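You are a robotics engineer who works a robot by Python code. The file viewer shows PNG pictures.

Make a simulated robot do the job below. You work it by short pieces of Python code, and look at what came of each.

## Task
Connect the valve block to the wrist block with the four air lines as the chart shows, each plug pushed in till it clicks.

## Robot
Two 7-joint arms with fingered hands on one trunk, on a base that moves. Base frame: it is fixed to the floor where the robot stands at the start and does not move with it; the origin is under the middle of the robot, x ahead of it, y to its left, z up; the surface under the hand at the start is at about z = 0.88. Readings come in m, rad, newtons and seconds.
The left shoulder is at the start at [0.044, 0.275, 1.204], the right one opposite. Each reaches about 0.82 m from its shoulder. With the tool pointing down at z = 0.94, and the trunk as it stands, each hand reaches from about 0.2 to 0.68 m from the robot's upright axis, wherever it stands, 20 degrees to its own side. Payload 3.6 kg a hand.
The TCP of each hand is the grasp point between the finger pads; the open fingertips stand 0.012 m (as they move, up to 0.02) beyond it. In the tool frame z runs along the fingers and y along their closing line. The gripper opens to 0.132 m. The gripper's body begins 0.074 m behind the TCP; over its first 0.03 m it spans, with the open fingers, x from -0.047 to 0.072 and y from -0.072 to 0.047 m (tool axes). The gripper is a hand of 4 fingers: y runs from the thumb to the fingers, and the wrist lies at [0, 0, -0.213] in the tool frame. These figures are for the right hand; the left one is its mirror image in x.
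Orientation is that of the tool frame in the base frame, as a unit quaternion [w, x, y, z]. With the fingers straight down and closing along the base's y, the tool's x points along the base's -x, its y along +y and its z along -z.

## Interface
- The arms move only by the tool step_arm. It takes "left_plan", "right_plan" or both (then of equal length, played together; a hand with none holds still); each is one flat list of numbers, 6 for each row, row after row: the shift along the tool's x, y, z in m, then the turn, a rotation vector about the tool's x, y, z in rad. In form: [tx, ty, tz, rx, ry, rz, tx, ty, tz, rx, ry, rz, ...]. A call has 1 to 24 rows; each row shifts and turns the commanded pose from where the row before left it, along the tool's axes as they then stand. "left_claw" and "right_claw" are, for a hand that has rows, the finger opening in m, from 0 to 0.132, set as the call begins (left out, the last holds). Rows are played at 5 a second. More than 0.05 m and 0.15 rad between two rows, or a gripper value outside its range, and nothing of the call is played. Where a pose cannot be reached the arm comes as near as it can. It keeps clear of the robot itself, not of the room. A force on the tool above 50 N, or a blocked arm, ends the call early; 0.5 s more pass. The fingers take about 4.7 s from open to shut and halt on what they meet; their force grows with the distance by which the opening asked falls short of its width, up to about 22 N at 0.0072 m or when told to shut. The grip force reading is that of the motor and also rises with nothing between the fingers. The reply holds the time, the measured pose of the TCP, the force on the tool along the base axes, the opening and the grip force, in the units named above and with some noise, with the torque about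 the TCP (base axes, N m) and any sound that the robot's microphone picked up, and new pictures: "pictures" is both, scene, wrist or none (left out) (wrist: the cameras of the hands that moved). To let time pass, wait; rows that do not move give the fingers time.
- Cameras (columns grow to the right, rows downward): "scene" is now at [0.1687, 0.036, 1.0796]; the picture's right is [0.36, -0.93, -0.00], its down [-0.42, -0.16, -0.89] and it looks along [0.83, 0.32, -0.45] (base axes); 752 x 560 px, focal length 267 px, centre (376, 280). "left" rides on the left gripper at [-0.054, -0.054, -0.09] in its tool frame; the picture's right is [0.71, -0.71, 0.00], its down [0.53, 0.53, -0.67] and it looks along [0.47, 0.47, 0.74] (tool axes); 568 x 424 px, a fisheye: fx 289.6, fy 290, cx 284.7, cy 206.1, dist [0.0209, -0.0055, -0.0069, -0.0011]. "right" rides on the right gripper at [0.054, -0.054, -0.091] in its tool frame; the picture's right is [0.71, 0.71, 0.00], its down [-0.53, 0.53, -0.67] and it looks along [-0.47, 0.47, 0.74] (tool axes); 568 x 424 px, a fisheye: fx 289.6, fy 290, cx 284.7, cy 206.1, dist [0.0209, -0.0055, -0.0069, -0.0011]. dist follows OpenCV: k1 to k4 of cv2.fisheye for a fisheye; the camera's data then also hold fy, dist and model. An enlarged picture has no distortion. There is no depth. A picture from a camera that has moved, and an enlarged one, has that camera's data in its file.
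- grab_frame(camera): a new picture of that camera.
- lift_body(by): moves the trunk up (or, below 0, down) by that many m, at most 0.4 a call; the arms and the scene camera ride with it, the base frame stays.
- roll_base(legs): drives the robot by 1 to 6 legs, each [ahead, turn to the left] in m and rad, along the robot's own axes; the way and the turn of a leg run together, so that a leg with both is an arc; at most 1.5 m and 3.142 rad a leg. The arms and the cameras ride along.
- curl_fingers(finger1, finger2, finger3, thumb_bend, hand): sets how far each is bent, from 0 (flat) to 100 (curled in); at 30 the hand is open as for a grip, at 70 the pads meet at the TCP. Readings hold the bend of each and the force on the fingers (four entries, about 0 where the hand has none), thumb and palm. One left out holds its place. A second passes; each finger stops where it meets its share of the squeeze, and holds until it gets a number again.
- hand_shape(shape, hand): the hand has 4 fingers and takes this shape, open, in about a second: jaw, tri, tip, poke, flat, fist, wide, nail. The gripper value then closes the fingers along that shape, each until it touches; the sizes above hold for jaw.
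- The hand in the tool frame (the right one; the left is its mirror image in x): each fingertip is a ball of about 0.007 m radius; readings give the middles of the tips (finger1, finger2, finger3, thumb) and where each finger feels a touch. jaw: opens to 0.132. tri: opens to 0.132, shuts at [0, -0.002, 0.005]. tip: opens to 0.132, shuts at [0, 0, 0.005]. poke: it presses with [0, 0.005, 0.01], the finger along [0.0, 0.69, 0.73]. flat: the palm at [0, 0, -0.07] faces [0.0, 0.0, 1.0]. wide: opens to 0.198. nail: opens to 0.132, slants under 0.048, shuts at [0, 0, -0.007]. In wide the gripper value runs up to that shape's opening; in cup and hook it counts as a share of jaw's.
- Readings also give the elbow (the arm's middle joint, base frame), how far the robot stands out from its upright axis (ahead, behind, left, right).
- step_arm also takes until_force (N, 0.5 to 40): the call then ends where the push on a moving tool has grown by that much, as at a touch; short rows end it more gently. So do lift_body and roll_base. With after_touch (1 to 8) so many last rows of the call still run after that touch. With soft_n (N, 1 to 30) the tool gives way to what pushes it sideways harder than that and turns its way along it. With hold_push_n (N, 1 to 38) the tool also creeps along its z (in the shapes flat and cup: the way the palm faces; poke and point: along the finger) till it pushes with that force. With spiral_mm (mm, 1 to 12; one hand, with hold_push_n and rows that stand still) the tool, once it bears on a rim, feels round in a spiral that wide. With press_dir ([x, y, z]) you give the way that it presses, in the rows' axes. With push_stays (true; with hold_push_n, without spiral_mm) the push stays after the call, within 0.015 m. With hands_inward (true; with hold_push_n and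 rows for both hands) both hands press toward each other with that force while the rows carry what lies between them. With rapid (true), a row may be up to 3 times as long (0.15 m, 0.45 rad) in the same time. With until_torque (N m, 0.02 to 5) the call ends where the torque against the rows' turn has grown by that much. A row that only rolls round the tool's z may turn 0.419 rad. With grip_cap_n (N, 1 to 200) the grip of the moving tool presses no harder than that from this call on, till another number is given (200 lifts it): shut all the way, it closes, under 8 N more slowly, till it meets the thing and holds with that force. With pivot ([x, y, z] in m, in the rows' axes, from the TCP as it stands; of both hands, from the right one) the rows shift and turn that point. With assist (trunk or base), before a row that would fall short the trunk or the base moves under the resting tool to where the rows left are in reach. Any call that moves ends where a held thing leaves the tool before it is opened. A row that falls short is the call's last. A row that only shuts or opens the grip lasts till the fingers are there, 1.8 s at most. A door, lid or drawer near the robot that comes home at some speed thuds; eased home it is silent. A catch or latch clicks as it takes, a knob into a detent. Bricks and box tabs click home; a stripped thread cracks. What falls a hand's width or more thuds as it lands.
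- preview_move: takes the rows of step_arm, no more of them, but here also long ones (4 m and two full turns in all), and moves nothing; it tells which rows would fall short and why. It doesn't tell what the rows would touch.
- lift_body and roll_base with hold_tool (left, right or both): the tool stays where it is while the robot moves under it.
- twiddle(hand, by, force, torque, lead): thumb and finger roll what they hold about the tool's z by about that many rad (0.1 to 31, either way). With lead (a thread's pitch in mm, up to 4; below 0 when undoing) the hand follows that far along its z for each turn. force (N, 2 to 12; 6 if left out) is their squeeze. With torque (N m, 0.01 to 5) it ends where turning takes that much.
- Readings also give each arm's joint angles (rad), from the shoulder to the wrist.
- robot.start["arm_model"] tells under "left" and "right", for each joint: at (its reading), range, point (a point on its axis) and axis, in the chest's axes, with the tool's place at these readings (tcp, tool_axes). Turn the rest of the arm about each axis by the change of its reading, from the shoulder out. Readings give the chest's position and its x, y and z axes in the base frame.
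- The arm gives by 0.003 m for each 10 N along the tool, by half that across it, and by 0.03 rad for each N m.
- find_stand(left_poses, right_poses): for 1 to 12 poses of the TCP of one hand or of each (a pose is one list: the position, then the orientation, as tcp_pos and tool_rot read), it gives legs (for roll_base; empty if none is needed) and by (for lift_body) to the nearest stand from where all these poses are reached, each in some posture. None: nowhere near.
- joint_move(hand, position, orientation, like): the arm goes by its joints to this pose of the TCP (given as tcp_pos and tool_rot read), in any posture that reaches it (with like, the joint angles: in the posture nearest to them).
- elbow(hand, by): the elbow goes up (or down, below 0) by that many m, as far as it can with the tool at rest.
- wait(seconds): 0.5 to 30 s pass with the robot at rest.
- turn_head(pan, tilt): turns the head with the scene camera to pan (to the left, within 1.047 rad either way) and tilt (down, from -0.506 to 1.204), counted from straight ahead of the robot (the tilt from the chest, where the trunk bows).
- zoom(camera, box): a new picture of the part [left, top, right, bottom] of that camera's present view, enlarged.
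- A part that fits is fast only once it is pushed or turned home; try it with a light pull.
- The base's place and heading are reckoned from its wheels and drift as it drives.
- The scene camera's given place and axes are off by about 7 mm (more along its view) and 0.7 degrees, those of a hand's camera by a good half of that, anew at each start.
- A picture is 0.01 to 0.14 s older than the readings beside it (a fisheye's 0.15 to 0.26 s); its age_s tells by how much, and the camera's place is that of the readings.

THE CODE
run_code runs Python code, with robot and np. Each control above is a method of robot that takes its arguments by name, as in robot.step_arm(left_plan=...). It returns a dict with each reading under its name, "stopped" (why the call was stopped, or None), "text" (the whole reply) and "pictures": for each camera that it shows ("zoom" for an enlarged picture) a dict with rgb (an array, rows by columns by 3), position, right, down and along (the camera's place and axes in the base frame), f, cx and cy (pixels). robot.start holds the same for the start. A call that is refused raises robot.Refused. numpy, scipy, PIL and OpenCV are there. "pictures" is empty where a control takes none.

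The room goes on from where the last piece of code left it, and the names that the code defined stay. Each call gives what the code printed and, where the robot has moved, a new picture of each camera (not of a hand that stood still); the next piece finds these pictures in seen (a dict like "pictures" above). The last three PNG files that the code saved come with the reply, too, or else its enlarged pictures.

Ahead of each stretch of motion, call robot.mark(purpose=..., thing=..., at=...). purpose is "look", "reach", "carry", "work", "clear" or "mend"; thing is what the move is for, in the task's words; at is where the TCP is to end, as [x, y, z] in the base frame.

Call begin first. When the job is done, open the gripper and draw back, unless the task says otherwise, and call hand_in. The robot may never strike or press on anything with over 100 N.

Request:
begin()

```text
The code runs in /workdir/runs/start0.
time_s: 0.0
left_tcp_pos: [0.3964, 0.3014, 1.2648]
left_tool_rot: [0.0, 0.001, 1.0, -0.001]
left_force: [-0.4, -0.1, 0.4]
left_ft_torque: [-0.04, -0.02, 0.01]
left_width: 0.1319
left_grasp_force: 0.0
left_shape: jaw
left_bend: [30.0, 30.0, 30.0, 30.0]
left_finger forces: [0.0, 0.1, 0.1, 0.0, 0.0, 0.0]
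left_fingertips: [[-0.0734, 0.0004, 0.0054], [-0.0003, 0.0731, 0.0049], [0.0729, 0.0004, 0.0052], [0.0001, -0.0725, 0.0052]]
left_joint angles: [1.897, 1.302, -1.127, 1.663, -1.056, 2.011, -0.642]
left_elbow: [0.2235, 0.49, 1.3438]
right_tcp_pos: [0.3507, -0.0527, 1.2297]
right_tool_rot: [-0.001, 0.0, 1.0, 0.0]
right_force: [-1.0, 0.6, -0.3]
right_ft_torque: [0.0, 0.01, -0.01]
right_width: 0.1315
right_grasp_force: 0.0
right_shape: jaw
right_bend: [30.0, 30.0, 30.0, 30.0]
right_finger forces: [0.0, 0.0, 0.1, 0.0, 0.0, 0.1]
right_fingertips: [[0.0721, -0.0002, 0.0052], [0.0003, 0.0714, 0.0056], [-0.0719, 0.0002, 0.0047], [0.0003, -0.0724, 0.0057]]
right_joint angles: [1.838, 0.585, -0.843, 1.656, 1.962, -2.011, 0.051]
right_elbow: [0.3373, -0.3102, 1.31]
trunk travel left (down, up): [-0.456, 0.22]
robot x, y, heading: [-0.0005, -0.0039, -0.001]
stands out: [0.477, 0.25, 0.557, 0.375]
chest position: [0.0046, 0.0002, 1.1786]
chest axes: [[0.9998, -0.0001, -0.0203], [0.0001, 1.0, 0.0], [0.0203, 0.0, 0.9998]]
head pan, tilt: [0.372, 0.469]
at 0 s; pictures: scene, right, left
```

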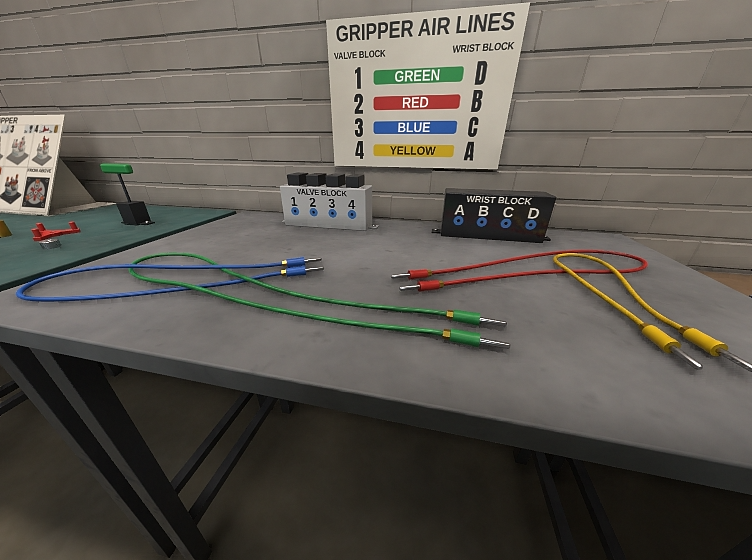

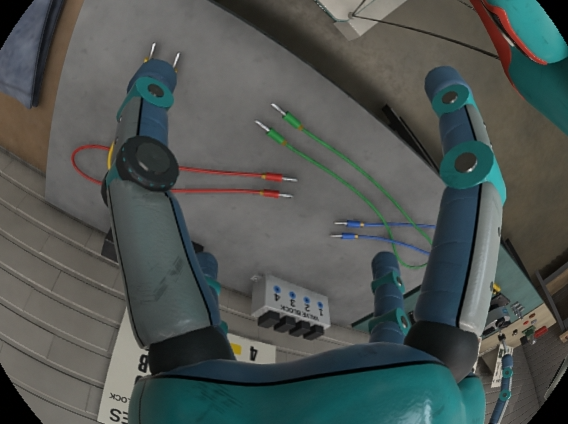

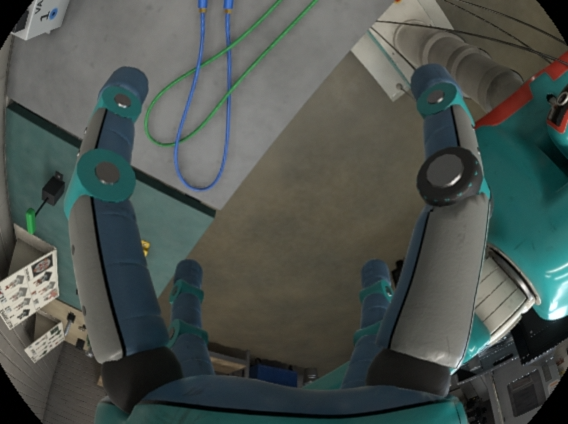

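```python
import json
print({k:(v if k not in('pictures',) else list(v)) for k,v in robot.start.items()})
for k,p in robot.start['pictures'].items(): print(k,{a:b for a,b in p.items() if a!='rgb'})
from PIL import Image
def save(p,n): Image.fromarray(p['rgb']).save(n)
z=robot.zoom(camera='scene',box=[265,155,390,248]); save(z['pictures']['zoom'],'a.png'); zv=z['pictures']['zoom']
print({a:b for a,b in zv.items() if a!='rgb'}, zv['rgb'].shape)
z=robot.zoom(camera='scene',box=[425,165,565,260]); save(z['pictures']['zoom'],'b.png'); zw=z['pictures']['zoom']
z=robot.zoom(camera='scene',box=[420,280,545,373]); save(z['pictures']['zoom'],'c.png'); zg=z['pictures']['zoom']
```

```text
{'stopped': None, 'text': 'time_s: 0.0\nleft_tcp_pos: [0.3964, 0.3014, 1.2648]\nleft_tool_rot: [0.0, 0.001, 1.0, -0.001]\nleft_force: [-0.4, -0.1, 0.4]\nleft_ft_torque: [-0.04, -0.02, 0.01]\nleft_width: 0.1319\nleft_grasp_force: 0.0\nleft_shape: jaw\nleft_bend: [30.0, 30.0, 30.0, 30.0]\nleft_finger forces: [0.0, 0.1, 0.1, 0.0, 0.0, 0.0]\nleft_fingertips: [[-0.0734, 0.0004, 0.0054], [-0.0003, 0.0731, 0.0049], [0.0729, 0.0004, 0.0052], [0.0001, -0.0725, 0.0052]]\nleft_joint angles: [1.897, 1.302, -1.127, 1.663, -1.056, 2.011, -0.642]\nleft_elbow: [0.2235, 0.49, 1.3438]\nright_tcp_pos: [0.3507, -0.0527, 1.2297]\nright_tool_rot: [-0.001, 0.0, 1.0, 0.0]\nright_force: [-1.0, 0.6, -0.3]\nright_ft_torque: [0.0, 0.01, -0.01]\nright_width: 0.1315\nright_grasp_force: 0.0\nright_shape: jaw\nright_bend: [30.0, 30.0, 30.0, 30.0]\nright_finger forces: [0.0, 0.0, 0.1, 0.0, 0.0, 0.1]\nright_fingertips: [[0.0721, -0.0002, 0.0052], [0.0003, 0.0714, 0.0056], [-0.0719, 0.0002, 0.0047], [0.0003, -0.0724, 0.0057]]\nright_joint angles: [1.838, 0.585, -0.843, 1.656, 1.962, -2.011, 0.051]\nright_elbow: [0.3373, -0.3102, 1.31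]\ntrunk travel left (down, up): [-0.456, 0.22]\nrobot x, y, heading: [-0.0005, -0.0039, -0.001]\nstands out: [0.477, 0.25, 0.557, 0.375]\nchest position: [0.0046, 0.0002, 1.1786]\nchest axes: [[0.9998, -0.0001, -0.0203], [0.0001, 1.0, 0.0], [0.0203, 0.0, 0.9998]]\nhead pan, tilt: [0.372, 0.469]', 'time_s': 0.0, 'left_tcp_pos': [0.3964, 0.3014, 1.2648], 'left_tool_rot': [0.0, 0.001, 1.0, -0.001], 'left_force': [-0.4, -0.1, 0.4], 'left_ft_torque': [-0.04, -0.02, 0.01], 'left_width': 0.1319, 'left_grasp_force': 0.0, 'left_shape': 'jaw', 'left_bend': [30.0, 30.0, 30.0, 30.0], 'left_finger forces': [0.0, 0.1, 0.1, 0.0, 0.0, 0.0], 'left_fingertips': [[-0.0734, 0.0004, 0.0054], [-0.0003, 0.0731, 0.0049], [0.0729, 0.0004, 0.0052], [0.0001, -0.0725, 0.0052]], 'left_joint angles': [1.897, 1.302, -1.127, 1.663, -1.056, 2.011, -0.642], 'left_elbow': [0.2235, 0.49, 1.3438], 'right_tcp_pos': [0.3507, -0.0527, 1.2297], 'right_tool_rot': [-0.001, 0.0, 1.0, 0.0], 'right_force': [-1.0, 0.6, -0.3], 'right_ft_torque': [0.0, 0.01, -0.01], 'right_width': 0.1315, 'right_grasp_force': 0.0, 'right_shape': 'jaw', 'right_bend': [30.0, 30.0, 30.0, 30.0], 'right_finger forces': [0.0, 0.0, 0.1, 0.0, 0.0, 0.1], 'right_fingertips': [[0.0721, -0.0002, 0.0052], [0.0003, 0.0714, 0.0056], [-0.0719, 0.0002, 0.0047], [0.0003, -0.0724, 0.0057]], 'right_joint angles': [1.838, 0.585, -0.843, 1.656, 1.962, -2.011, 0.051], 'right_elbow': [0.3373, -0.3102, 1.31], 'trunk travel left (down, up)': [-0.456, 0.22], 'robot x, y, heading': [-0.0005, -0.0039, -0.001], 'stands out': [0.477, 0.25, 0.557, 0.375], 'chest position': [0.0046, 0.0002, 1.1786], 'chest axes': [[0.9998, -0.0001, -0.0203], [0.0001, 1.0, 0.0], [0.0203, 0.0, 0.9998]], 'head pan, tilt': [0.372, 0.469], 'pictures': ['scene', 'right', 'left'], 'arm_model':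 {'left': {'at': [1.8977, 1.30132, -1.12801, 1.6633, -1.05558, 2.01114, -0.64176], 'range': [[-1.15192, 2.96706], [-0.40143, 2.56563], [-2.56563, 2.56563], [0.03491, 2.51327], [-2.86234, 2.86234], [-2.00713, 2.00713], [-3.00197, 3.00197]], 'point': [[0.0189, 0.2145, 0.0015], [0.038, 0.2747, 0.0269], [0.0857, 0.3452, 0.0657], [0.2142, 0.4906, 0.1702], [0.2797, 0.444, 0.2239], [0.384, 0.3021, 0.3095], [0.3852, 0.3021, 0.2545]], 'axis': [[0.0003, -0.9553, -0.2956], [-0.3219, -0.2799, 0.9045], [-0.5102, -0.7534, -0.4148], [0.6326, -0.0021, -0.7745], [-0.533, 0.7244, -0.4373], [0.8007, 0.5989, 0.0161], [-0.0203, 0.0002, 0.9998]], 'slides': [False, False, False, False, False, False, False], 'tcp': [0.3884, 0.302, 0.0966], 'tool_axes': [[-0.9998, -0.0003, -0.0203], [-0.0003, 1.0, -0.0002], [0.0203, -0.0002, -0.9998]]}, 'right': {'at': [1.83801, 0.58434, -0.84247, 1.65684, 1.96192, -2.01079, 0.05009], 'range': [[-1.15192, 2.96706], [-0.40143, 2.56563], [-2.56563, 2.56563], [0.03491, 2.51327], [-2.86234, 2.86234], [-2.00713, 2.00713], [-3.00197, 3.00197]], 'point': [[0.0189, -0.2146, 0.0015], [0.0383, -0.2751, 0.0258], [0.1249, -0.2932, 0.0563], [0.3278, -0.3094, 0.1407], [0.3498, -0.2296, 0.1905], [0.3393, -0.0526, 0.2737], [0.3404, -0.0526, 0.2187]], 'axis': [[-0.0003, -0.9554, 0.2955], [0.2649, -0.285, -0.9212], [0.9255, -0.1932, 0.3259], [-0.378, -0.4123, 0.8289], [-0.0538, 0.9036, 0.4249], [0.9986, 0.05, 0.0202], [0.0202, 0.0, -0.9998]], 'slides': [False, False, False, False, False, False, False], 'tcp': [0.3436, -0.0526, 0.0608], 'tool_axes': [[-0.9998, 0.0002, -0.0202], [0.0002, 1.0, 0.0], [0.0202, 0.0, -0.9998]]}}}
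scene {'position': array([0.1687, 0.036 , 1.0796]), 'right': array([ 3.640e-01, -9.314e-01, -3.000e-04]), 'down': array([-0.4227, -0.1649, -0.8911]), 'along': array([ 0.83  ,  0.3245, -0.4538]), 'f': 267.4, 'cx': 376.0, 'cy': 280.0, 'age_s': 0.026}
right {'position': array([ 0.2978, -0.106 ,  1.3229]), 'right': array([-7.058e-01,  7.084e-01,  4.000e-04]), 'down': array([0.528 , 0.5257, 0.6669]), 'along': array([ 0.4722,  0.471 , -0.7451]), 'f': 289.6, 'cx': 284.7, 'cy': 206.1, 'fy': 290.0, 'dist': array([ 0.0209, -0.0055, -0.0069, -0.0011]), 'model': 'fisheye', 'age_s': 0.219}
left {'position': array([0.4519, 0.2481, 1.3565]), 'right': array([-7.060e-01, -7.082e-01,  5.000e-04]), 'down': array([-0.5268,  0.5256,  0.6681]), 'along': array([-0.4734,  0.4714, -0.7442]), 'f': 289.6, 'cx': 284.7, 'cy': 206.1, 'fy': 290.0, 'dist': array([ 0.0209, -0.0055, -0.0069, -0.0011]), 'model': 'fisheye', 'age_s': 0.182}
{'position': array([0.1687, 0.036 , 1.0796]), 'right': array([ 3.640e-01, -9.314e-01, -3.000e-04]), 'down': array([-0.4227, -0.1649, -0.8911]), 'along': array([ 0.83  ,  0.3245, -0.4538]), 'f': 1608.4, 'cx': 667.8, 'cy': 752.3, 'age_s': 0.026} (560, 752, 3)
at 0 s; pictures: a.png, b.png, c.png
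```

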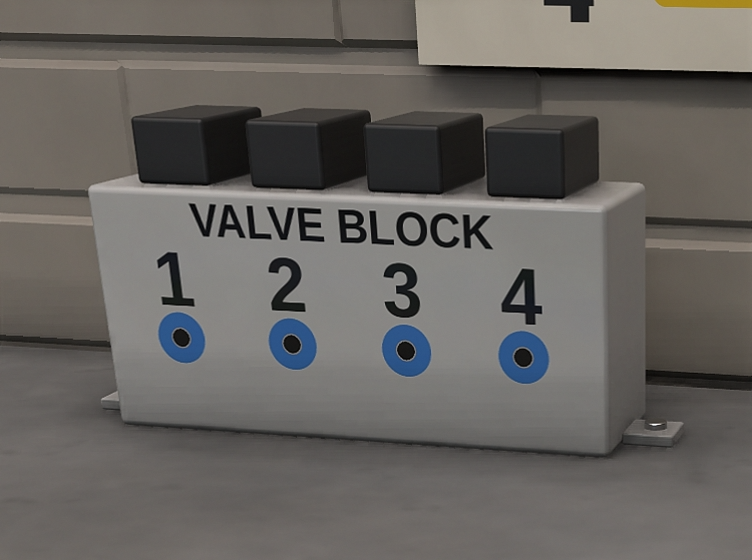

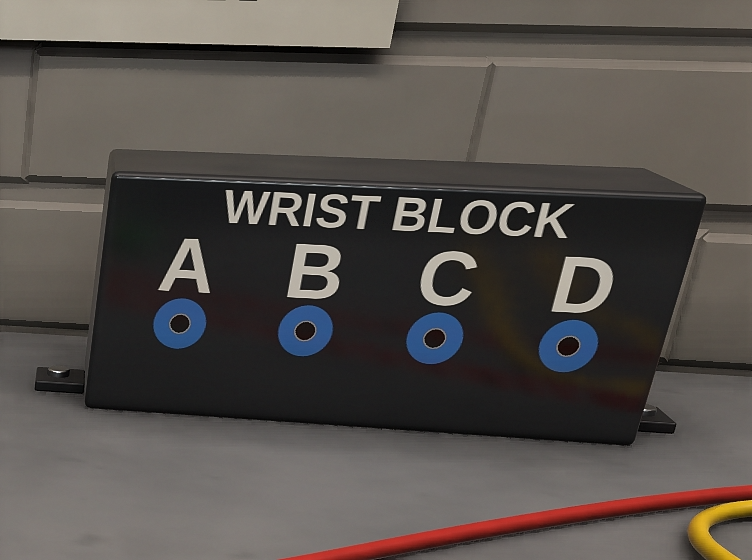

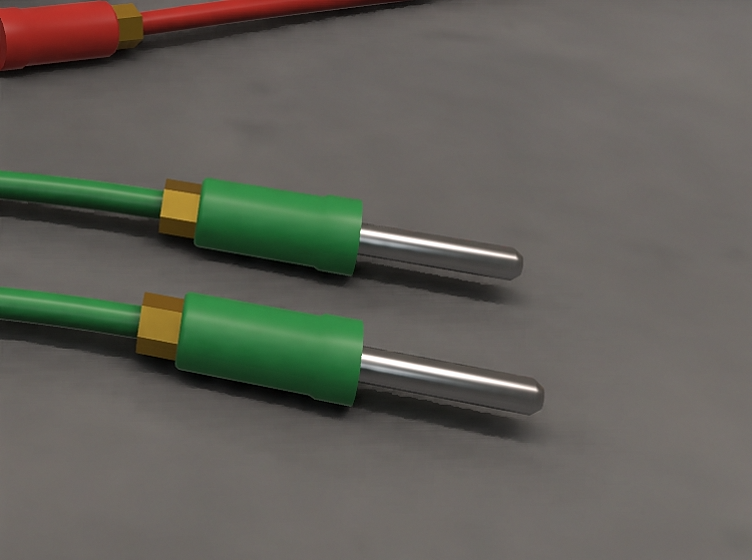

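```python
z=robot.zoom(camera='scene',box=[305,0,545,180]); save(z['pictures']['zoom'],'a.png')
z=robot.zoom(camera='scene',box=[0,180,376,460]); save(z['pictures']['zoom'],'b.png'); zl=z['pictures']['zoom']
z=robot.zoom(camera='scene',box=[376,160,752,440]); save(z['pictures']['zoom'],'c.png'); zr=z['pictures']['zoom']
```

```text
at 0 s; pictures: a.png, b.png, c.png
```

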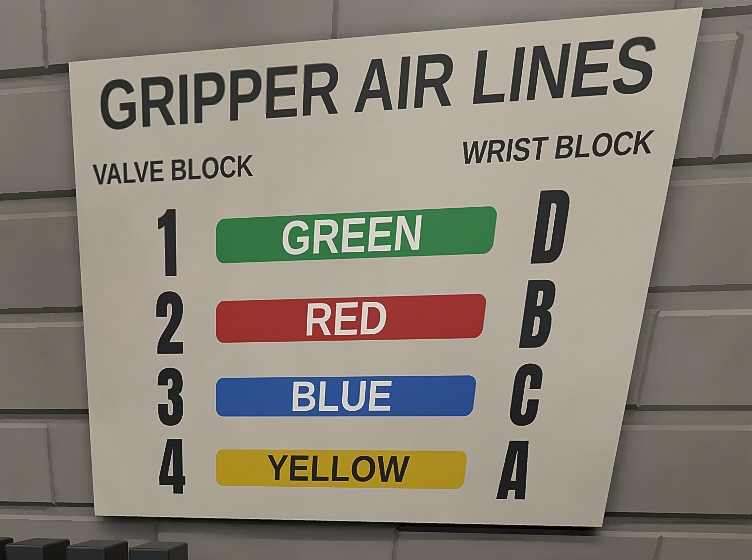

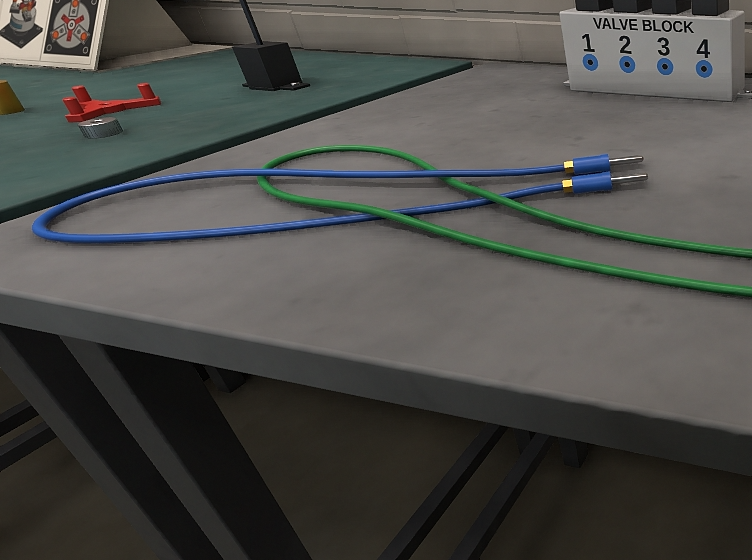

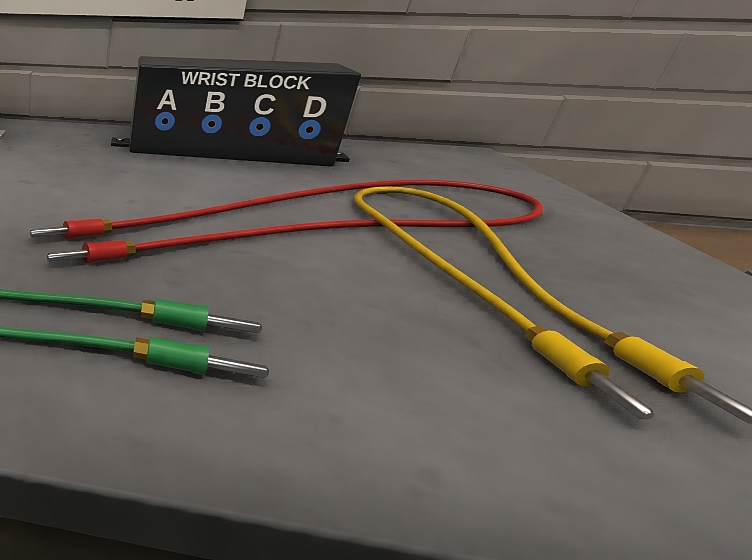

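```python
z=robot.zoom(camera='right',box=[235,260,345,345]); save(z['pictures']['zoom'],'a.png'); rv=z['pictures']['zoom']
print({a:b for a,b in rv.items() if a!='rgb'}, rv['rgb'].shape)
z=robot.zoom(camera='right',box=[220,90,400,250]); save(z['pictures']['zoom'],'b.png'); rp=z['pictures']['zoom']
z=robot.zoom(camera='left',box=[0,0,120,90]); save(z['pictures']['zoom'],'c.png'); lv=z['pictures']['zoom']
```

```text
{'position': array([ 0.2978, -0.106 ,  1.3229]), 'right': array([-7.058e-01,  7.084e-01,  4.000e-04]), 'down': array([0.528 , 0.5257, 0.6669]), 'along': array([ 0.4722,  0.471 , -0.7451]), 'f': 1368.5, 'cx': 256.0, 'cy': -203.8, 'age_s': 0.219} (568, 568, 3)
at 0 s; pictures: a.png, b.png, c.png
```

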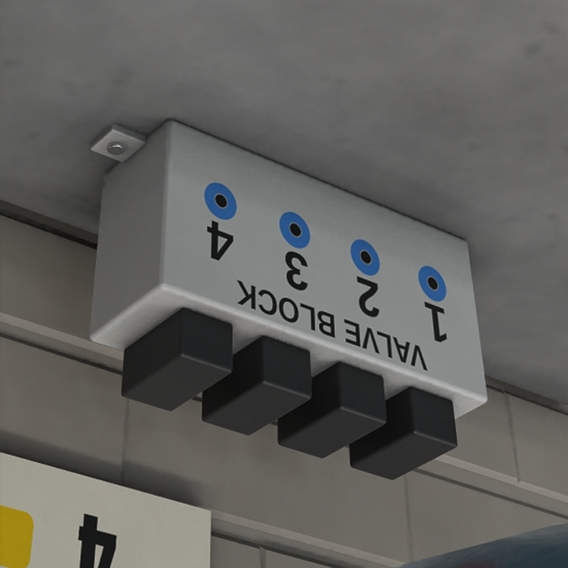

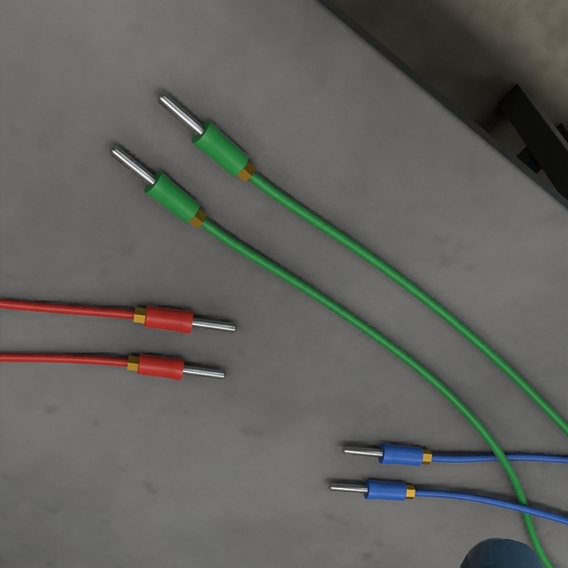

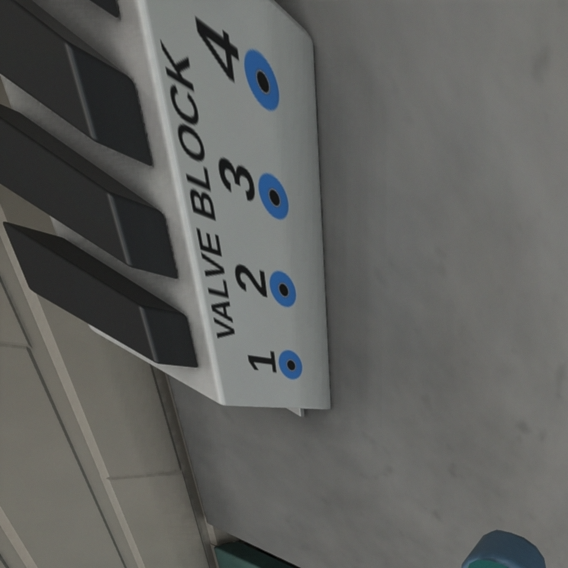

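```python
import cv2
from scipy.spatial.transform import Rotation as Rot
np.set_printoptions(precision=4,suppress=True,linewidth=150)
def ray(p,uv):
    u,v=uv
    if p.get('model')=='fisheye':
        K=np.array([[p['f'],0,p['cx']],[0,p['fy'],p['cy']],[0,0,1.]])
        x,y=cv2.fisheye.undistortPoints(np.array([[[u,v]]],float),K,np.array(p['dist'],float))[0,0]
    else:
        x=(u-p['cx'])/p['f']; y=(v-p['cy'])/p.get('fy',p['f'])
    d=x*p['right']+y*p['down']+p['along']
    return np.array(p['position'],float),d/np.linalg.norm(d)
def proj(p,X):
    X=np.atleast_2d(X)-p['position']
    c=np.stack([X@p['right'],X@p['down'],X@p['along']],1)
    if p.get('model')=='fisheye':
        r=np.hypot(c[:,0],c[:,1]); th=np.arctan2(r,c[:,2]); k=p['dist']
        td=th*(1+k[0]*th**2+k[1]*th**4+k[2]*th**6+k[3]*th**8)
        return np.stack([p['cx']+p['f']*td*c[:,0]/r,p['cy']+p['fy']*td*c[:,1]/r],1)
    return np.stack([p['cx']+p['f']*c[:,0]/c[:,2],p['cy']+p['f']*c[:,1]/c[:,2]],1)
def onz(p,uv,z):
    o,d=ray(p,uv); return o+d*(z-o[2])/d[2]
def tri(obs):
    A=np.zeros((3,3));b=np.zeros(3);rs=[ray(p,uv) for p,uv in obs]
    for o,d in rs:
        M=np.eye(3)-np.outer(d,d);A+=M;b+=M@o
    X=np.linalg.solve(A,b)
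    return X,np.array([np.linalg.norm(np.cross(X-o,d)) for o,d in rs])
V_s=[(181,337),(292,344),(406,350),(523,357)]
V_r=[(432,283),(365,257),(295,230),(221,201)]
V_l=[(291,365),(284,290),(275,197),(263,79)]
for i in range(4): print(tri([(zv,V_s[i]),(rv,V_r[i]),(lv,V_l[i])]), tri([(zv,V_s[i]),(rv,V_r[i])]))
print('corner',tri([(zv,(607,455)),(rv,(170,119)),(lv,(313,41))]))
print('corner',tri([(zv,(121,423)),(rv,(468,240)),(lv,(330,408))]))
print('top',tri([(zv,(604,208)),(rv,(164,286))]))
print('green tip',tri([(zg,(544,397)),(rp,(160,96))]),tri([(zg,(523,264)),(rp,(112,148))]))
print('green nut end',tri([(zg,(140,323)),(rp,(253,177))]),tri([(zg,(162,204)),(rp,(205,221))]))
print('blue tip',tri([(zl,(648,177)),(rp,(343,450))]),tri([(zl,(644,158)),(rp,(330,487))]))
print('red tip',tri([(zr,(47,258)),(rp,(237,328))]),tri([(zr,(30,234)),(rp,(226,374))]))
W_s=[(180,323),(305,330),(435,338),(568,346)]
for w in W_s: print(onz(zw,w,0.915))
print(onz(zw,(86,406),.88),onz(zw,(634,444),.88))
```

```text
(array([0.7504, 0.4914, 0.921 ]), array([0.0016, 0.0025, 0.0014])) (array([0.7467, 0.4868, 0.9228]), array([0.0017, 0.0017]))
(array([0.7588, 0.4415, 0.9206]), array([0.0016, 0.0019, 0.0017])) (array([0.7544, 0.4366, 0.9228]), array([0.0008, 0.0008]))
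(array([0.7666, 0.391 , 0.921 ]), array([0.002 , 0.0015, 0.0017])) (array([0.7612, 0.3859, 0.9236]), array([0.0002, 0.0002]))
(array([0.7747, 0.3407, 0.921 ]), array([0.0026, 0.0019, 0.0016])) (array([0.768 , 0.3355, 0.924 ]), array([0.001, 0.001]))
corner (array([0.7828, 0.3081, 0.8802]), array([0.0038, 0.002 , 0.0024]))
corner (array([0.7464, 0.5264, 0.8806]), array([0.0019, 0.0023, 0.0006]))
top (array([0.7691, 0.299 , 0.9853]), array([0.0018, 0.0018]))
green tip (array([ 0.4279, -0.0084,  0.8932]), array([0.0089, 0.0089])) (array([ 0.4674, -0.007 ,  0.8937]), array([0.0082, 0.0082]))
green nut end (array([0.4271, 0.0607, 0.8895]), array([0.0083, 0.0083])) (array([0.4654, 0.0614, 0.8913]), array([0.0073, 0.0073]))
blue tip (array([0.5328, 0.2776, 0.8858]), array([0.0015, 0.0015])) (array([0.5638, 0.3002, 0.8882]), array([0.0014, 0.0014]))
red tip (array([0.5085, 0.135 , 0.8882]), array([0.0047, 0.0047])) (array([0.5405, 0.1585, 0.8887]), array([0.0039, 0.0039]))
[0.8362 0.0835 0.915 ]
[0.8437 0.0309 0.915 ]
[ 0.85  -0.022  0.915]
[ 0.8565 -0.0741  0.915 ]
[0.811  0.1174 0.88  ] [ 0.8421 -0.1056  0.88  ]
at 0 s; pictures: none, as the robot has not moved
```

```python
z=robot.zoom(camera='right',box=[390,50,560,220]); save(z['pictures']['zoom'],'a.png'); f1=z['pictures']['zoom']
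z=robot.zoom(camera='right',box=[335,240,445,350]); save(z['pictures']['zoom'],'b.png'); f2=z['pictures']['zoom']
z=robot.zoom(camera='right',box=[60,30,230,200]); save(z['pictures']['zoom'],'c.png'); f3=z['pictures']['zoom']
S0=robot.start['pictures']['scene'];R0=robot.start['pictures']['right'];L0=robot.start['pictures']['left']
for uv in [(0,326),(376,396),(750,465),(236,211),(0,291),(620,233),(752,297)]: print(uv,onz(S0,uv,.88))
import inspect
print([m for m in dir(robot) if not m.startswith('_')])
```

```text
(0, 326) [0.2495 0.5643 0.88  ]
(376, 396) [0.3223 0.0961 0.88  ]
(750, 465) [ 0.3638 -0.1676  0.88  ]
(236, 211) [0.8366 0.7986 0.88  ]
(0, 291) [0.2912 0.6989 0.88  ]
(620, 233) [ 0.9984 -0.2971  0.88  ]
(752, 297) [ 0.6825 -0.353   0.88  ]
['Refused', 'start']
at 0 s; pictures: a.png, b.png, c.png
```

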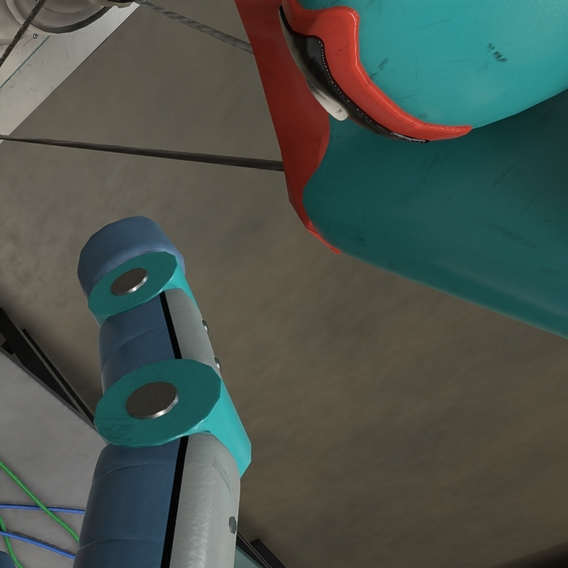

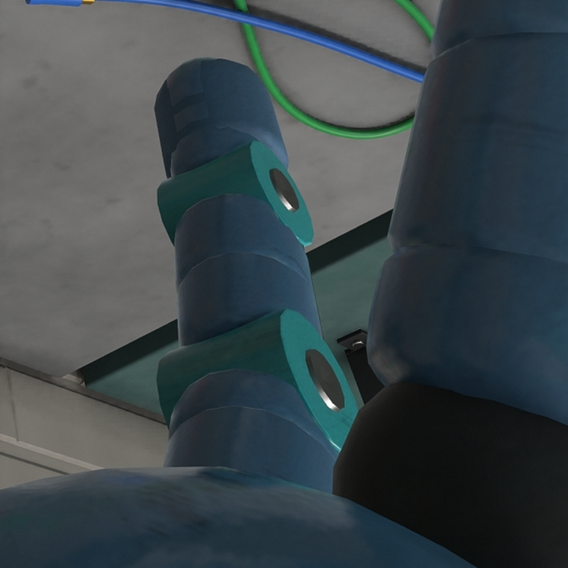

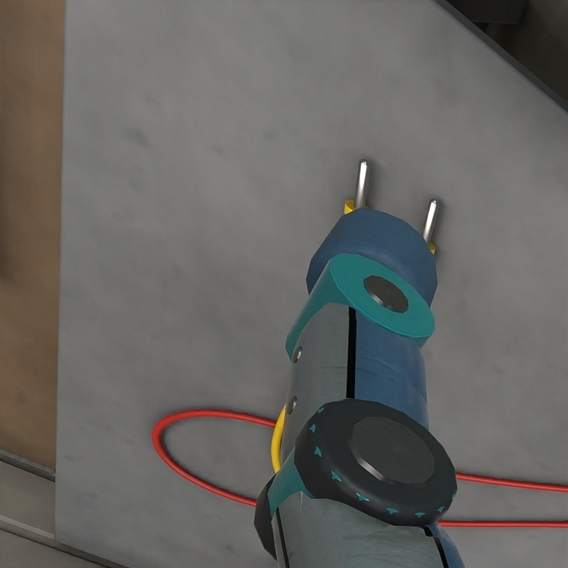

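```python
def q2R(q): return Rot.from_quat([q[1],q[2],q[3],q[0]]).as_matrix()
def R2q(R):
    q=Rot.from_matrix(R).as_quat(); return [float(q[3]),float(q[0]),float(q[1]),float(q[2])]
st=robot.start
pR=np.array(st['right_tcp_pos']);RR=q2R(st['right_tool_rot'])
def toolray(p,uv,pos,R):
    o,d=ray(p,uv); return R.T@(o-pos),R.T@d
for nm,uv,y in [('dip',(129,281),-0.0078),('pip',(152,400),-0.0085),('tip',(131,258),0)]:
    o,d=toolray(f1,uv,pR,RR); print(nm,o,o+d*(y-o[1])/d[1])
for nm,uv,x in [('dip',(284,190),0.0078),('pip',(325,379),0.0085)]:
    o,d=toolray(f2,uv,pR,RR); print(nm,o+d*(x-o[0])/d[0])
o,d=toolray(R0,(438,362),pR,RR); print('base',o+d*(0-o[1])/d[1])
AM=st['arm_model']
def fk(h,q):
    m=AM[h];R=np.eye(3);t=np.zeros(3);pts=[];axs=[]
    for i in range(7):
        a=np.array(m['axis'][i]);a=a/np.linalg.norm(a);p=np.array(m['point'][i])
        pts.append(R@p+t);axs.append(R@a)
        Ri=Rot.from_rotvec(a*(q[i]-m['at'][i])).as_matrix()
        t=t+R@(p-Ri@p);R=R@Ri
    return R@np.array(m['tcp'])+t,R@np.array(m['tool_axes']).T,np.array(pts),np.array(axs)
for h in('left','right'):
    p,R,pts,axs=fk(h,st[h+'_joint angles']);C=np.array(st['chest axes']).T;c=np.array(st['chest position'])
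    print(C@p+c,st[h+'_tcp_pos']);print(C@R); print(pts@C.T+c)
    print(fk(h,np.zeros(7)))
z=robot.zoom(camera='left',box=[380,60,568,380]); save(z['pictures']['zoom'],'a.png')
z=robot.zoom(camera='right',box=[470,330,560,420]); save(z['pictures']['zoom'],'b.png')
z=robot.zoom(camera='right',box=[300,0,560,240]); save(z['pictures']['zoom'],'c.png')
```

```text
dip [ 0.0531 -0.0533 -0.0931] [ 0.068  -0.0078 -0.0268]
pip [ 0.0531 -0.0533 -0.0931] [ 0.0595 -0.0085 -0.0499]
tip [ 0.0531 -0.0533 -0.0931] [ 0.0735  0.     -0.01  ]
dip [ 0.0078  0.0768 -0.0142]
pip [ 0.0085  0.0672 -0.041 ]
base [ 0.038   0.     -0.0805]
[0.395  0.3024 1.2674] [0.3964, 0.3014, 1.2648]
[[-1.     -0.0008  0.0007]
 [-0.0008  1.     -0.001 ]
 [-0.0007 -0.001  -1.    ]]
[[0.0235 0.2147 1.1797]
 [0.0432 0.2749 1.2047]
 [0.0916 0.3454 1.2425]
 [0.2221 0.491  1.3443]
 [0.2887 0.4444 1.3967]
 [0.3948 0.3027 1.4803]
 [0.3949 0.3026 1.4253]]
(array([ 0.0195,  0.2827, -0.8115]), array([[-0.0002,  1.    ,  0.001 ],
       [ 1.    ,  0.0002, -0.    ],
       [-0.    ,  0.001 , -1.    ]]), array([[ 0.0189,  0.2145,  0.0015],
       [ 0.0189,  0.2826,  0.0014],
       [ 0.019 ,  0.2826, -0.0921],
       [ 0.0483,  0.2826, -0.3105],
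       [ 0.0192,  0.2826, -0.4027],
       [ 0.0194,  0.2827, -0.5985],
       [ 0.0195,  0.2827, -0.6535]]), array([[ 0.0003, -0.9553, -0.2956],
       [ 1.    ,  0.0001,  0.0009],
       [-0.001 , -0.0001,  1.    ],
       [ 0.0002, -1.    , -0.    ],
       [-0.001 , -0.    ,  1.    ],
       [ 0.0003, -1.    ,  0.    ],
       [-0.001 ,  0.    ,  1.    ]]))
[ 0.3497 -0.0527  1.2324] [0.3507, -0.0527, 1.2297]
[[-1.      0.0027 -0.0004]
 [ 0.0027  1.     -0.0002]
 [ 0.0004 -0.0002 -1.    ]]
[[ 0.0235 -0.2144  1.1797]
 [ 0.0434 -0.2749  1.2036]
 [ 0.1306 -0.2931  1.2324]
 [ 0.3351 -0.3094  1.3127]
 [ 0.3583 -0.2297  1.362 ]
 [ 0.3498 -0.0526  1.4454]
 [ 0.3497 -0.0527  1.3904]]
(array([ 0.0196, -0.2827, -0.8114]), array([[ 0.0004,  1.    ,  0.0009],
       [ 1.    , -0.0004,  0.    ],
       [ 0.    ,  0.0009, -1.    ]]), array([[ 0.0189, -0.2146,  0.0015],
       [ 0.0189, -0.2826,  0.0015],
       [ 0.019 , -0.2826, -0.0921],
       [ 0.0484, -0.2826, -0.3105],
       [ 0.0193, -0.2827, -0.4026],
       [ 0.0194, -0.2827, -0.5985],
       [ 0.0195, -0.2827, -0.6535]]), array([[-0.0003, -0.9553,  0.2955],
       [-1.    ,  0.    , -0.0009],
       [ 0.0009, -0.    , -1.    ],
       [-0.0001, -1.    ,  0.0001],
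       [ 0.0009, -0.    , -1.    ],
       [-0.0002, -1.    ,  0.    ],
       [ 0.0009,  0.    , -1.    ]]))
at 0 s; pictures: a.png, b.png, c.png
```

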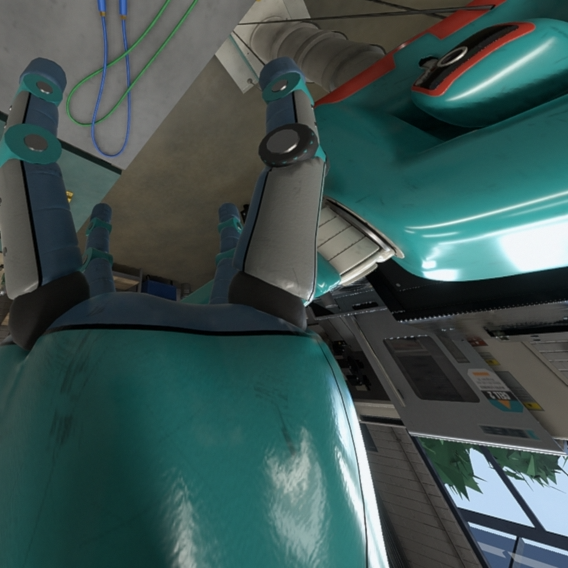

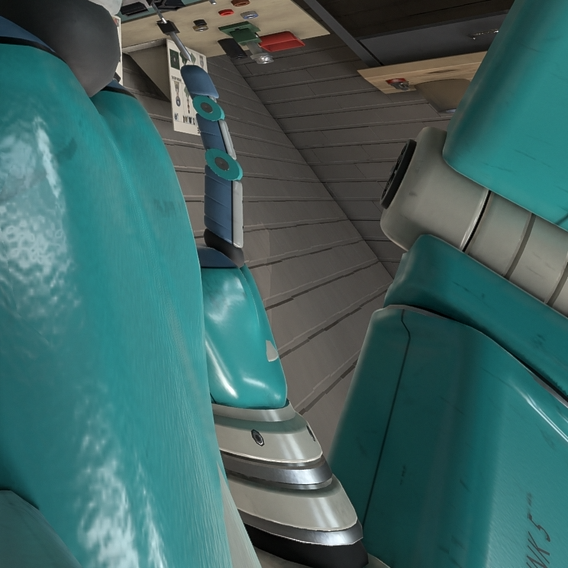

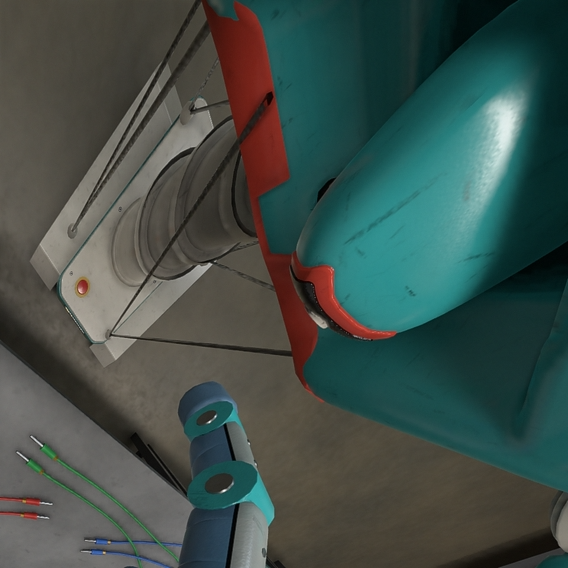

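```python
zc=z['pictures']['zoom']
for uv in [(32,262),(107,367)]: print(onz(zc,uv,0.03),onz(zc,uv,0.15))
robot.mark(purpose='reach',thing='red air line plug',at=[0.55,0.12,0.89])
r=robot.curl_fingers(hand='right',finger1=100,finger3=100,finger2=60,thumb_bend=60)
print(r['text'])
```

```text
[ 0.2379 -0.2142  0.03  ] [ 0.2435 -0.2041  0.15  ]
[0.2346 0.2446 0.03  ] [0.2405 0.212  0.15  ]
time_s: 2.0
left_tcp_pos: [0.3965, 0.301, 1.2645]
left_tool_rot: [-0.001, 0.001, 1.0, -0.001]
left_force: [0.1, 0.2, 0.4]
left_mean force: [0.2, 0.08, -0.03]
left_ft_torque: [0.0, 0.01, -0.01]
left_width: 0.1319
left_grasp_force: 0.1
left_shape: jaw
left_bend: [30.0, 30.0, 30.0, 30.0]
left_finger forces: [0.0, 0.0, 0.0, 0.0, 0.0, 0.0]
left_fingertips: [[-0.0734, 0.0004, 0.0054], [-0.0003, 0.0731, 0.0049], [0.0729, 0.0004, 0.0052], [0.0001, -0.0725, 0.0052]]
left_joint angles: [1.897, 1.3, -1.127, 1.663, -1.056, 2.011, -0.641]
left_elbow: [0.222, 0.4898, 1.3444]
right_tcp_pos: [0.3492, -0.0531, 1.2318]
right_tool_rot: [-0.001, 0.0, 1.0, 0.0]
right_force: [-0.8, 0.1, 0.8]
right_mean force: [-0.05, 0.17, -0.02]
right_ft_torque: [0.03, -0.02, 0.03]
right_width: 0.009
right_grasp_force: 0.2
right_shape: fingers
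right_bend: [73.0, 60.0, 73.0, 61.0]
right_finger forces: [0.0, 0.0, 0.0, 0.0, 0.1, 0.0]
right_fingertips: [[0.0058, 0.0002, 0.0006], [0.0002, 0.0233, 0.0066], [-0.0053, 0.0003, 0.0011], [0.0003, -0.023, 0.0064]]
right_joint angles: [1.841, 0.585, -0.841, 1.656, 1.967, -2.012, 0.052]
right_elbow: [0.3351, -0.3079, 1.3109]
trunk travel left (down, up): [-0.456, 0.22]
robot x, y, heading: [-0.0005, -0.0039, -0.001]
stands out: [0.477, 0.25, 0.557, 0.375]
chest position: [0.0046, 0.0002, 1.1786]
chest axes: [[0.9998, -0.0001, -0.0202], [0.0001, 1.0, 0.0], [0.0202, 0.0, 0.9998]]
head pan, tilt: [0.372, 0.469]
at 2 s; pictures: scene, right
```

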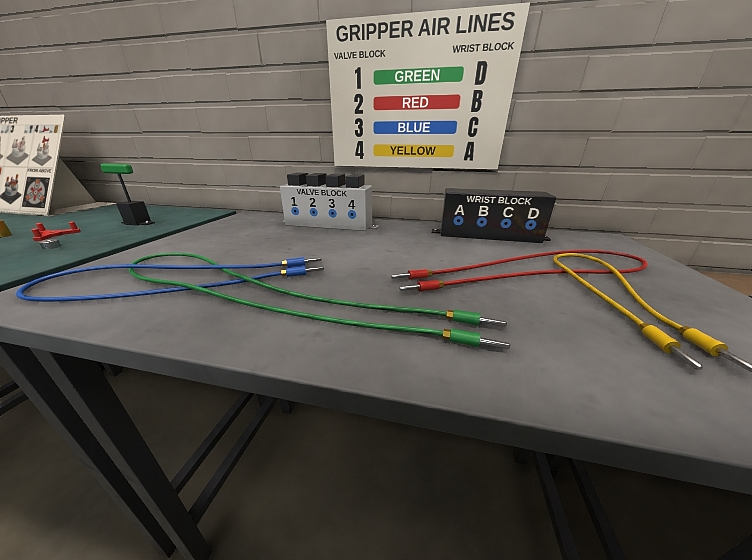

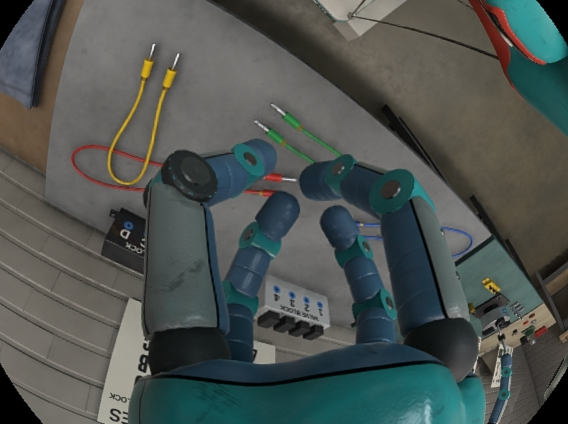

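```python
g=robot.grab_frame(camera='right'); print(g['text']); R1=g['pictures']['right']
r1=r
z=robot.zoom(camera='right',box=[140,110,440,370]); save(z['pictures']['zoom'],'a.png'); f4=z['pictures']['zoom']
z=robot.zoom(camera='right',box=[120,35,200,105]); save(z['pictures']['zoom'],'b.png'); ry=z['pictures']['zoom']
z=robot.zoom(camera='right',box=[90,195,170,275]); save(z['pictures']['zoom'],'c.png'); rw=z['pictures']['zoom']
print(z['text'])
```

```text
taken
5.04 times; it has an f, cx and cy of its own
at 2 s; pictures: a.png, b.png, c.png
```

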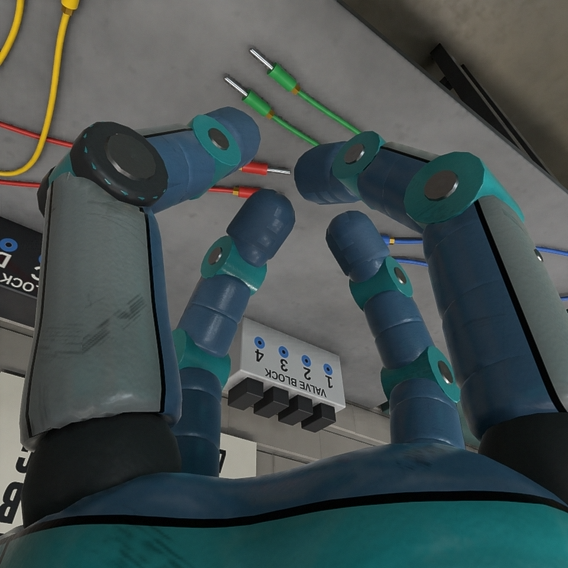

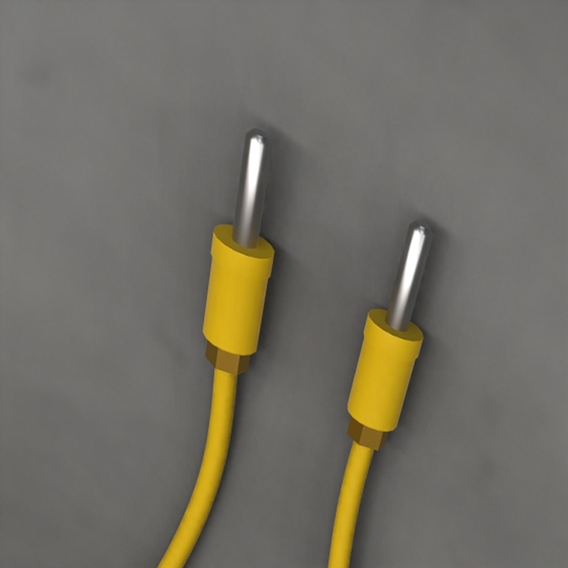

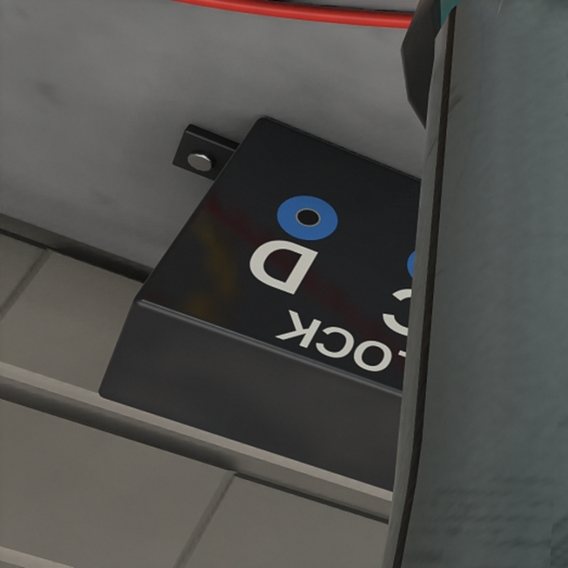

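```python
r=robot.wait(seconds=0.5)
def show(r,h='right'):
    print('t',r['time_s'],'stopped',r['stopped'])
    for k in ['tcp_pos','tool_rot','force','mean force','ft_torque','width','grasp_force','bend','finger forces','fingertips','joint angles','elbow']:
        if h+'_'+k in r: print(' ',k,r[h+'_'+k])
    for k in r:
        if not k.startswith(('left_','right_')) and k not in('text','pictures','time_s','stopped','chest axes','stands out','trunk travel left (down, up)'): print(' ',k,r[k])
        elif k.startswith(h) and k[len(h)+1:] not in ['tcp_pos','tool_rot','force','mean force','ft_torque','width','grasp_force','bend','finger forces','fingertips','joint angles','elbow','shape']: print(' ',k,r[k])
show(r)
z=robot.zoom(camera='right',box=[210,120,390,290]); f4=z['pictures']['zoom']
im=f4['rgb'].copy();p=np.array(r['right_tcp_pos']);R=q2R(r['right_tool_rot'])
for t in r['right_fingertips']:
    X=p+R@np.array(t);uv=proj(f4,X)[0];rad=0.007*f4['f']/((X-f4['position'])@f4['along'])
    cv2.circle(im,(int(uv[0]),int(uv[1])),int(rad),(255,255,0),1)
Image.fromarray(im).save('a.png')
print(R.T@(f4['position']-p),R.T@f4['along'])
```

```text
t 2.6 stopped None
  tcp_pos [0.3493, -0.0532, 1.2318]
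  tool_rot [-0.001, 0.0, 1.0, 0.0]
  force [0.5, -0.3, -0.6]
  mean force [-0.15, 0.27, -0.05]
  ft_torque [0.0, 0.0, 0.02]
  width 0.0089
  grasp_force 0.1
  bend [73.0, 60.0, 73.0, 61.0]
  finger forces [0.1, 0.1, 0.0, 0.1, 0.1, 0.0]
  fingertips [[0.0035, -0.0004, 0.0008], [-0.0006, 0.023, 0.0049], [-0.0038, 0.0002, -0.0008], [0.0003, -0.023, 0.0064]]
  joint angles [1.841, 0.585, -0.841, 1.656, 1.965, -2.012, 0.052]
  elbow [0.3351, -0.3079, 1.3109]
  robot x, y, heading [-0.0005, -0.0039, -0.001]
  chest position [0.0046, 0.0002, 1.1786]
  head pan, tilt [0.372, 0.469]
[ 0.0526 -0.0521 -0.0906] [-0.4718  0.4721  0.7447]
at 3 s; pictures: scene, a.png
```

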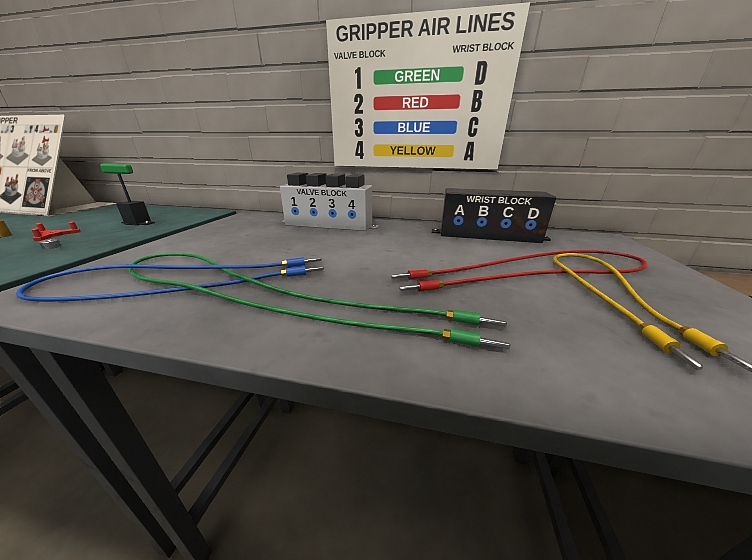

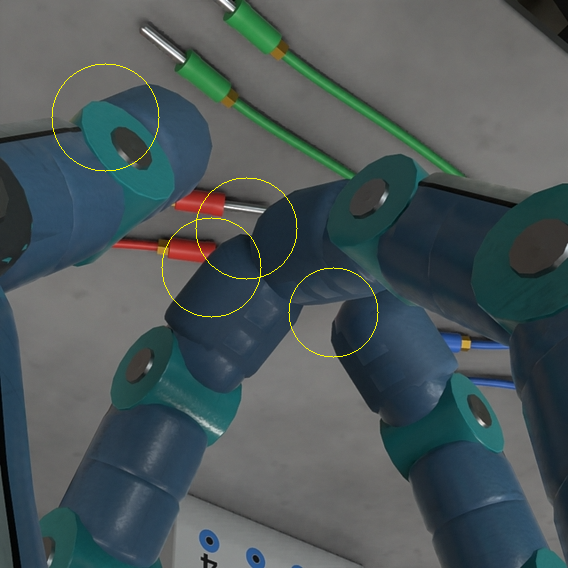

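```python
print(R0['position'],R1['position'],f4['position'])
r=robot.curl_fingers(hand='right',finger1=57,finger3=100)
show(r)
r=robot.wait(seconds=0.5); show(r)
z=robot.zoom(camera='right',box=[140,110,440,370]); f5=z['pictures']['zoom']; save(f5,'a.png');print(f5['position'])
```

```text
[ 0.2978 -0.106   1.3229] [ 0.2968 -0.1052  1.3225] [ 0.2969 -0.1053  1.3225]
t 3.8 stopped None
  tcp_pos [0.3493, -0.0531, 1.2318]
  tool_rot [-0.001, 0.0, 1.0, 0.0]
  force [-0.1, 1.1, -0.1]
  mean force [-0.1, 0.22, -0.01]
  ft_torque [0.03, -0.01, 0.01]
  width 0.0218
  grasp_force 0.0
  bend [57.0, 60.0, 90.0, 61.0]
  finger forces [0.0, 0.0, 0.0, 0.1, 0.0, 0.0]
  fingertips [[0.028, -0.0006, 0.0053], [-0.0006, 0.023, 0.0049], [0.0181, 0.0003, -0.0223], [0.0003, -0.023, 0.0064]]
  joint angles [1.841, 0.585, -0.841, 1.656, 1.965, -2.012, 0.052]
  elbow [0.3351, -0.3079, 1.3109]
  robot x, y, heading [-0.0005, -0.0039, -0.001]
  chest position [0.0046, 0.0002, 1.1786]
  head pan, tilt [0.372, 0.469]
t 4.3 stopped None
  tcp_pos [0.3493, -0.0531, 1.2318]
  tool_rot [-0.001, 0.0, 1.0, 0.0]
  force [0.8, 0.1, 0.5]
  mean force [-0.05, 0.06, 0.22]
  ft_torque [-0.02, 0.01, -0.02]
  width 0.0222
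  grasp_force 0.0
  bend [56.0, 60.0, 94.0, 61.0]
  finger forces [0.1, 0.0, 0.0, 0.0, 0.0, 0.0]
  fingertips [[0.0284, 0.0003, 0.0046], [-0.0006, 0.023, 0.0049], [0.019, 0.0002, -0.0293], [0.0003, -0.023, 0.0064]]
  joint angles [1.841, 0.585, -0.841, 1.656, 1.965, -2.012, 0.052]
  elbow [0.3351, -0.3079, 1.3109]
  robot x, y, heading [-0.0005, -0.0039, -0.001]
  chest position [0.0046, 0.0002, 1.1786]
  head pan, tilt [0.372, 0.469]
[ 0.2969 -0.1052  1.3225]
at 4 s; pictures: scene, right, a.png
```

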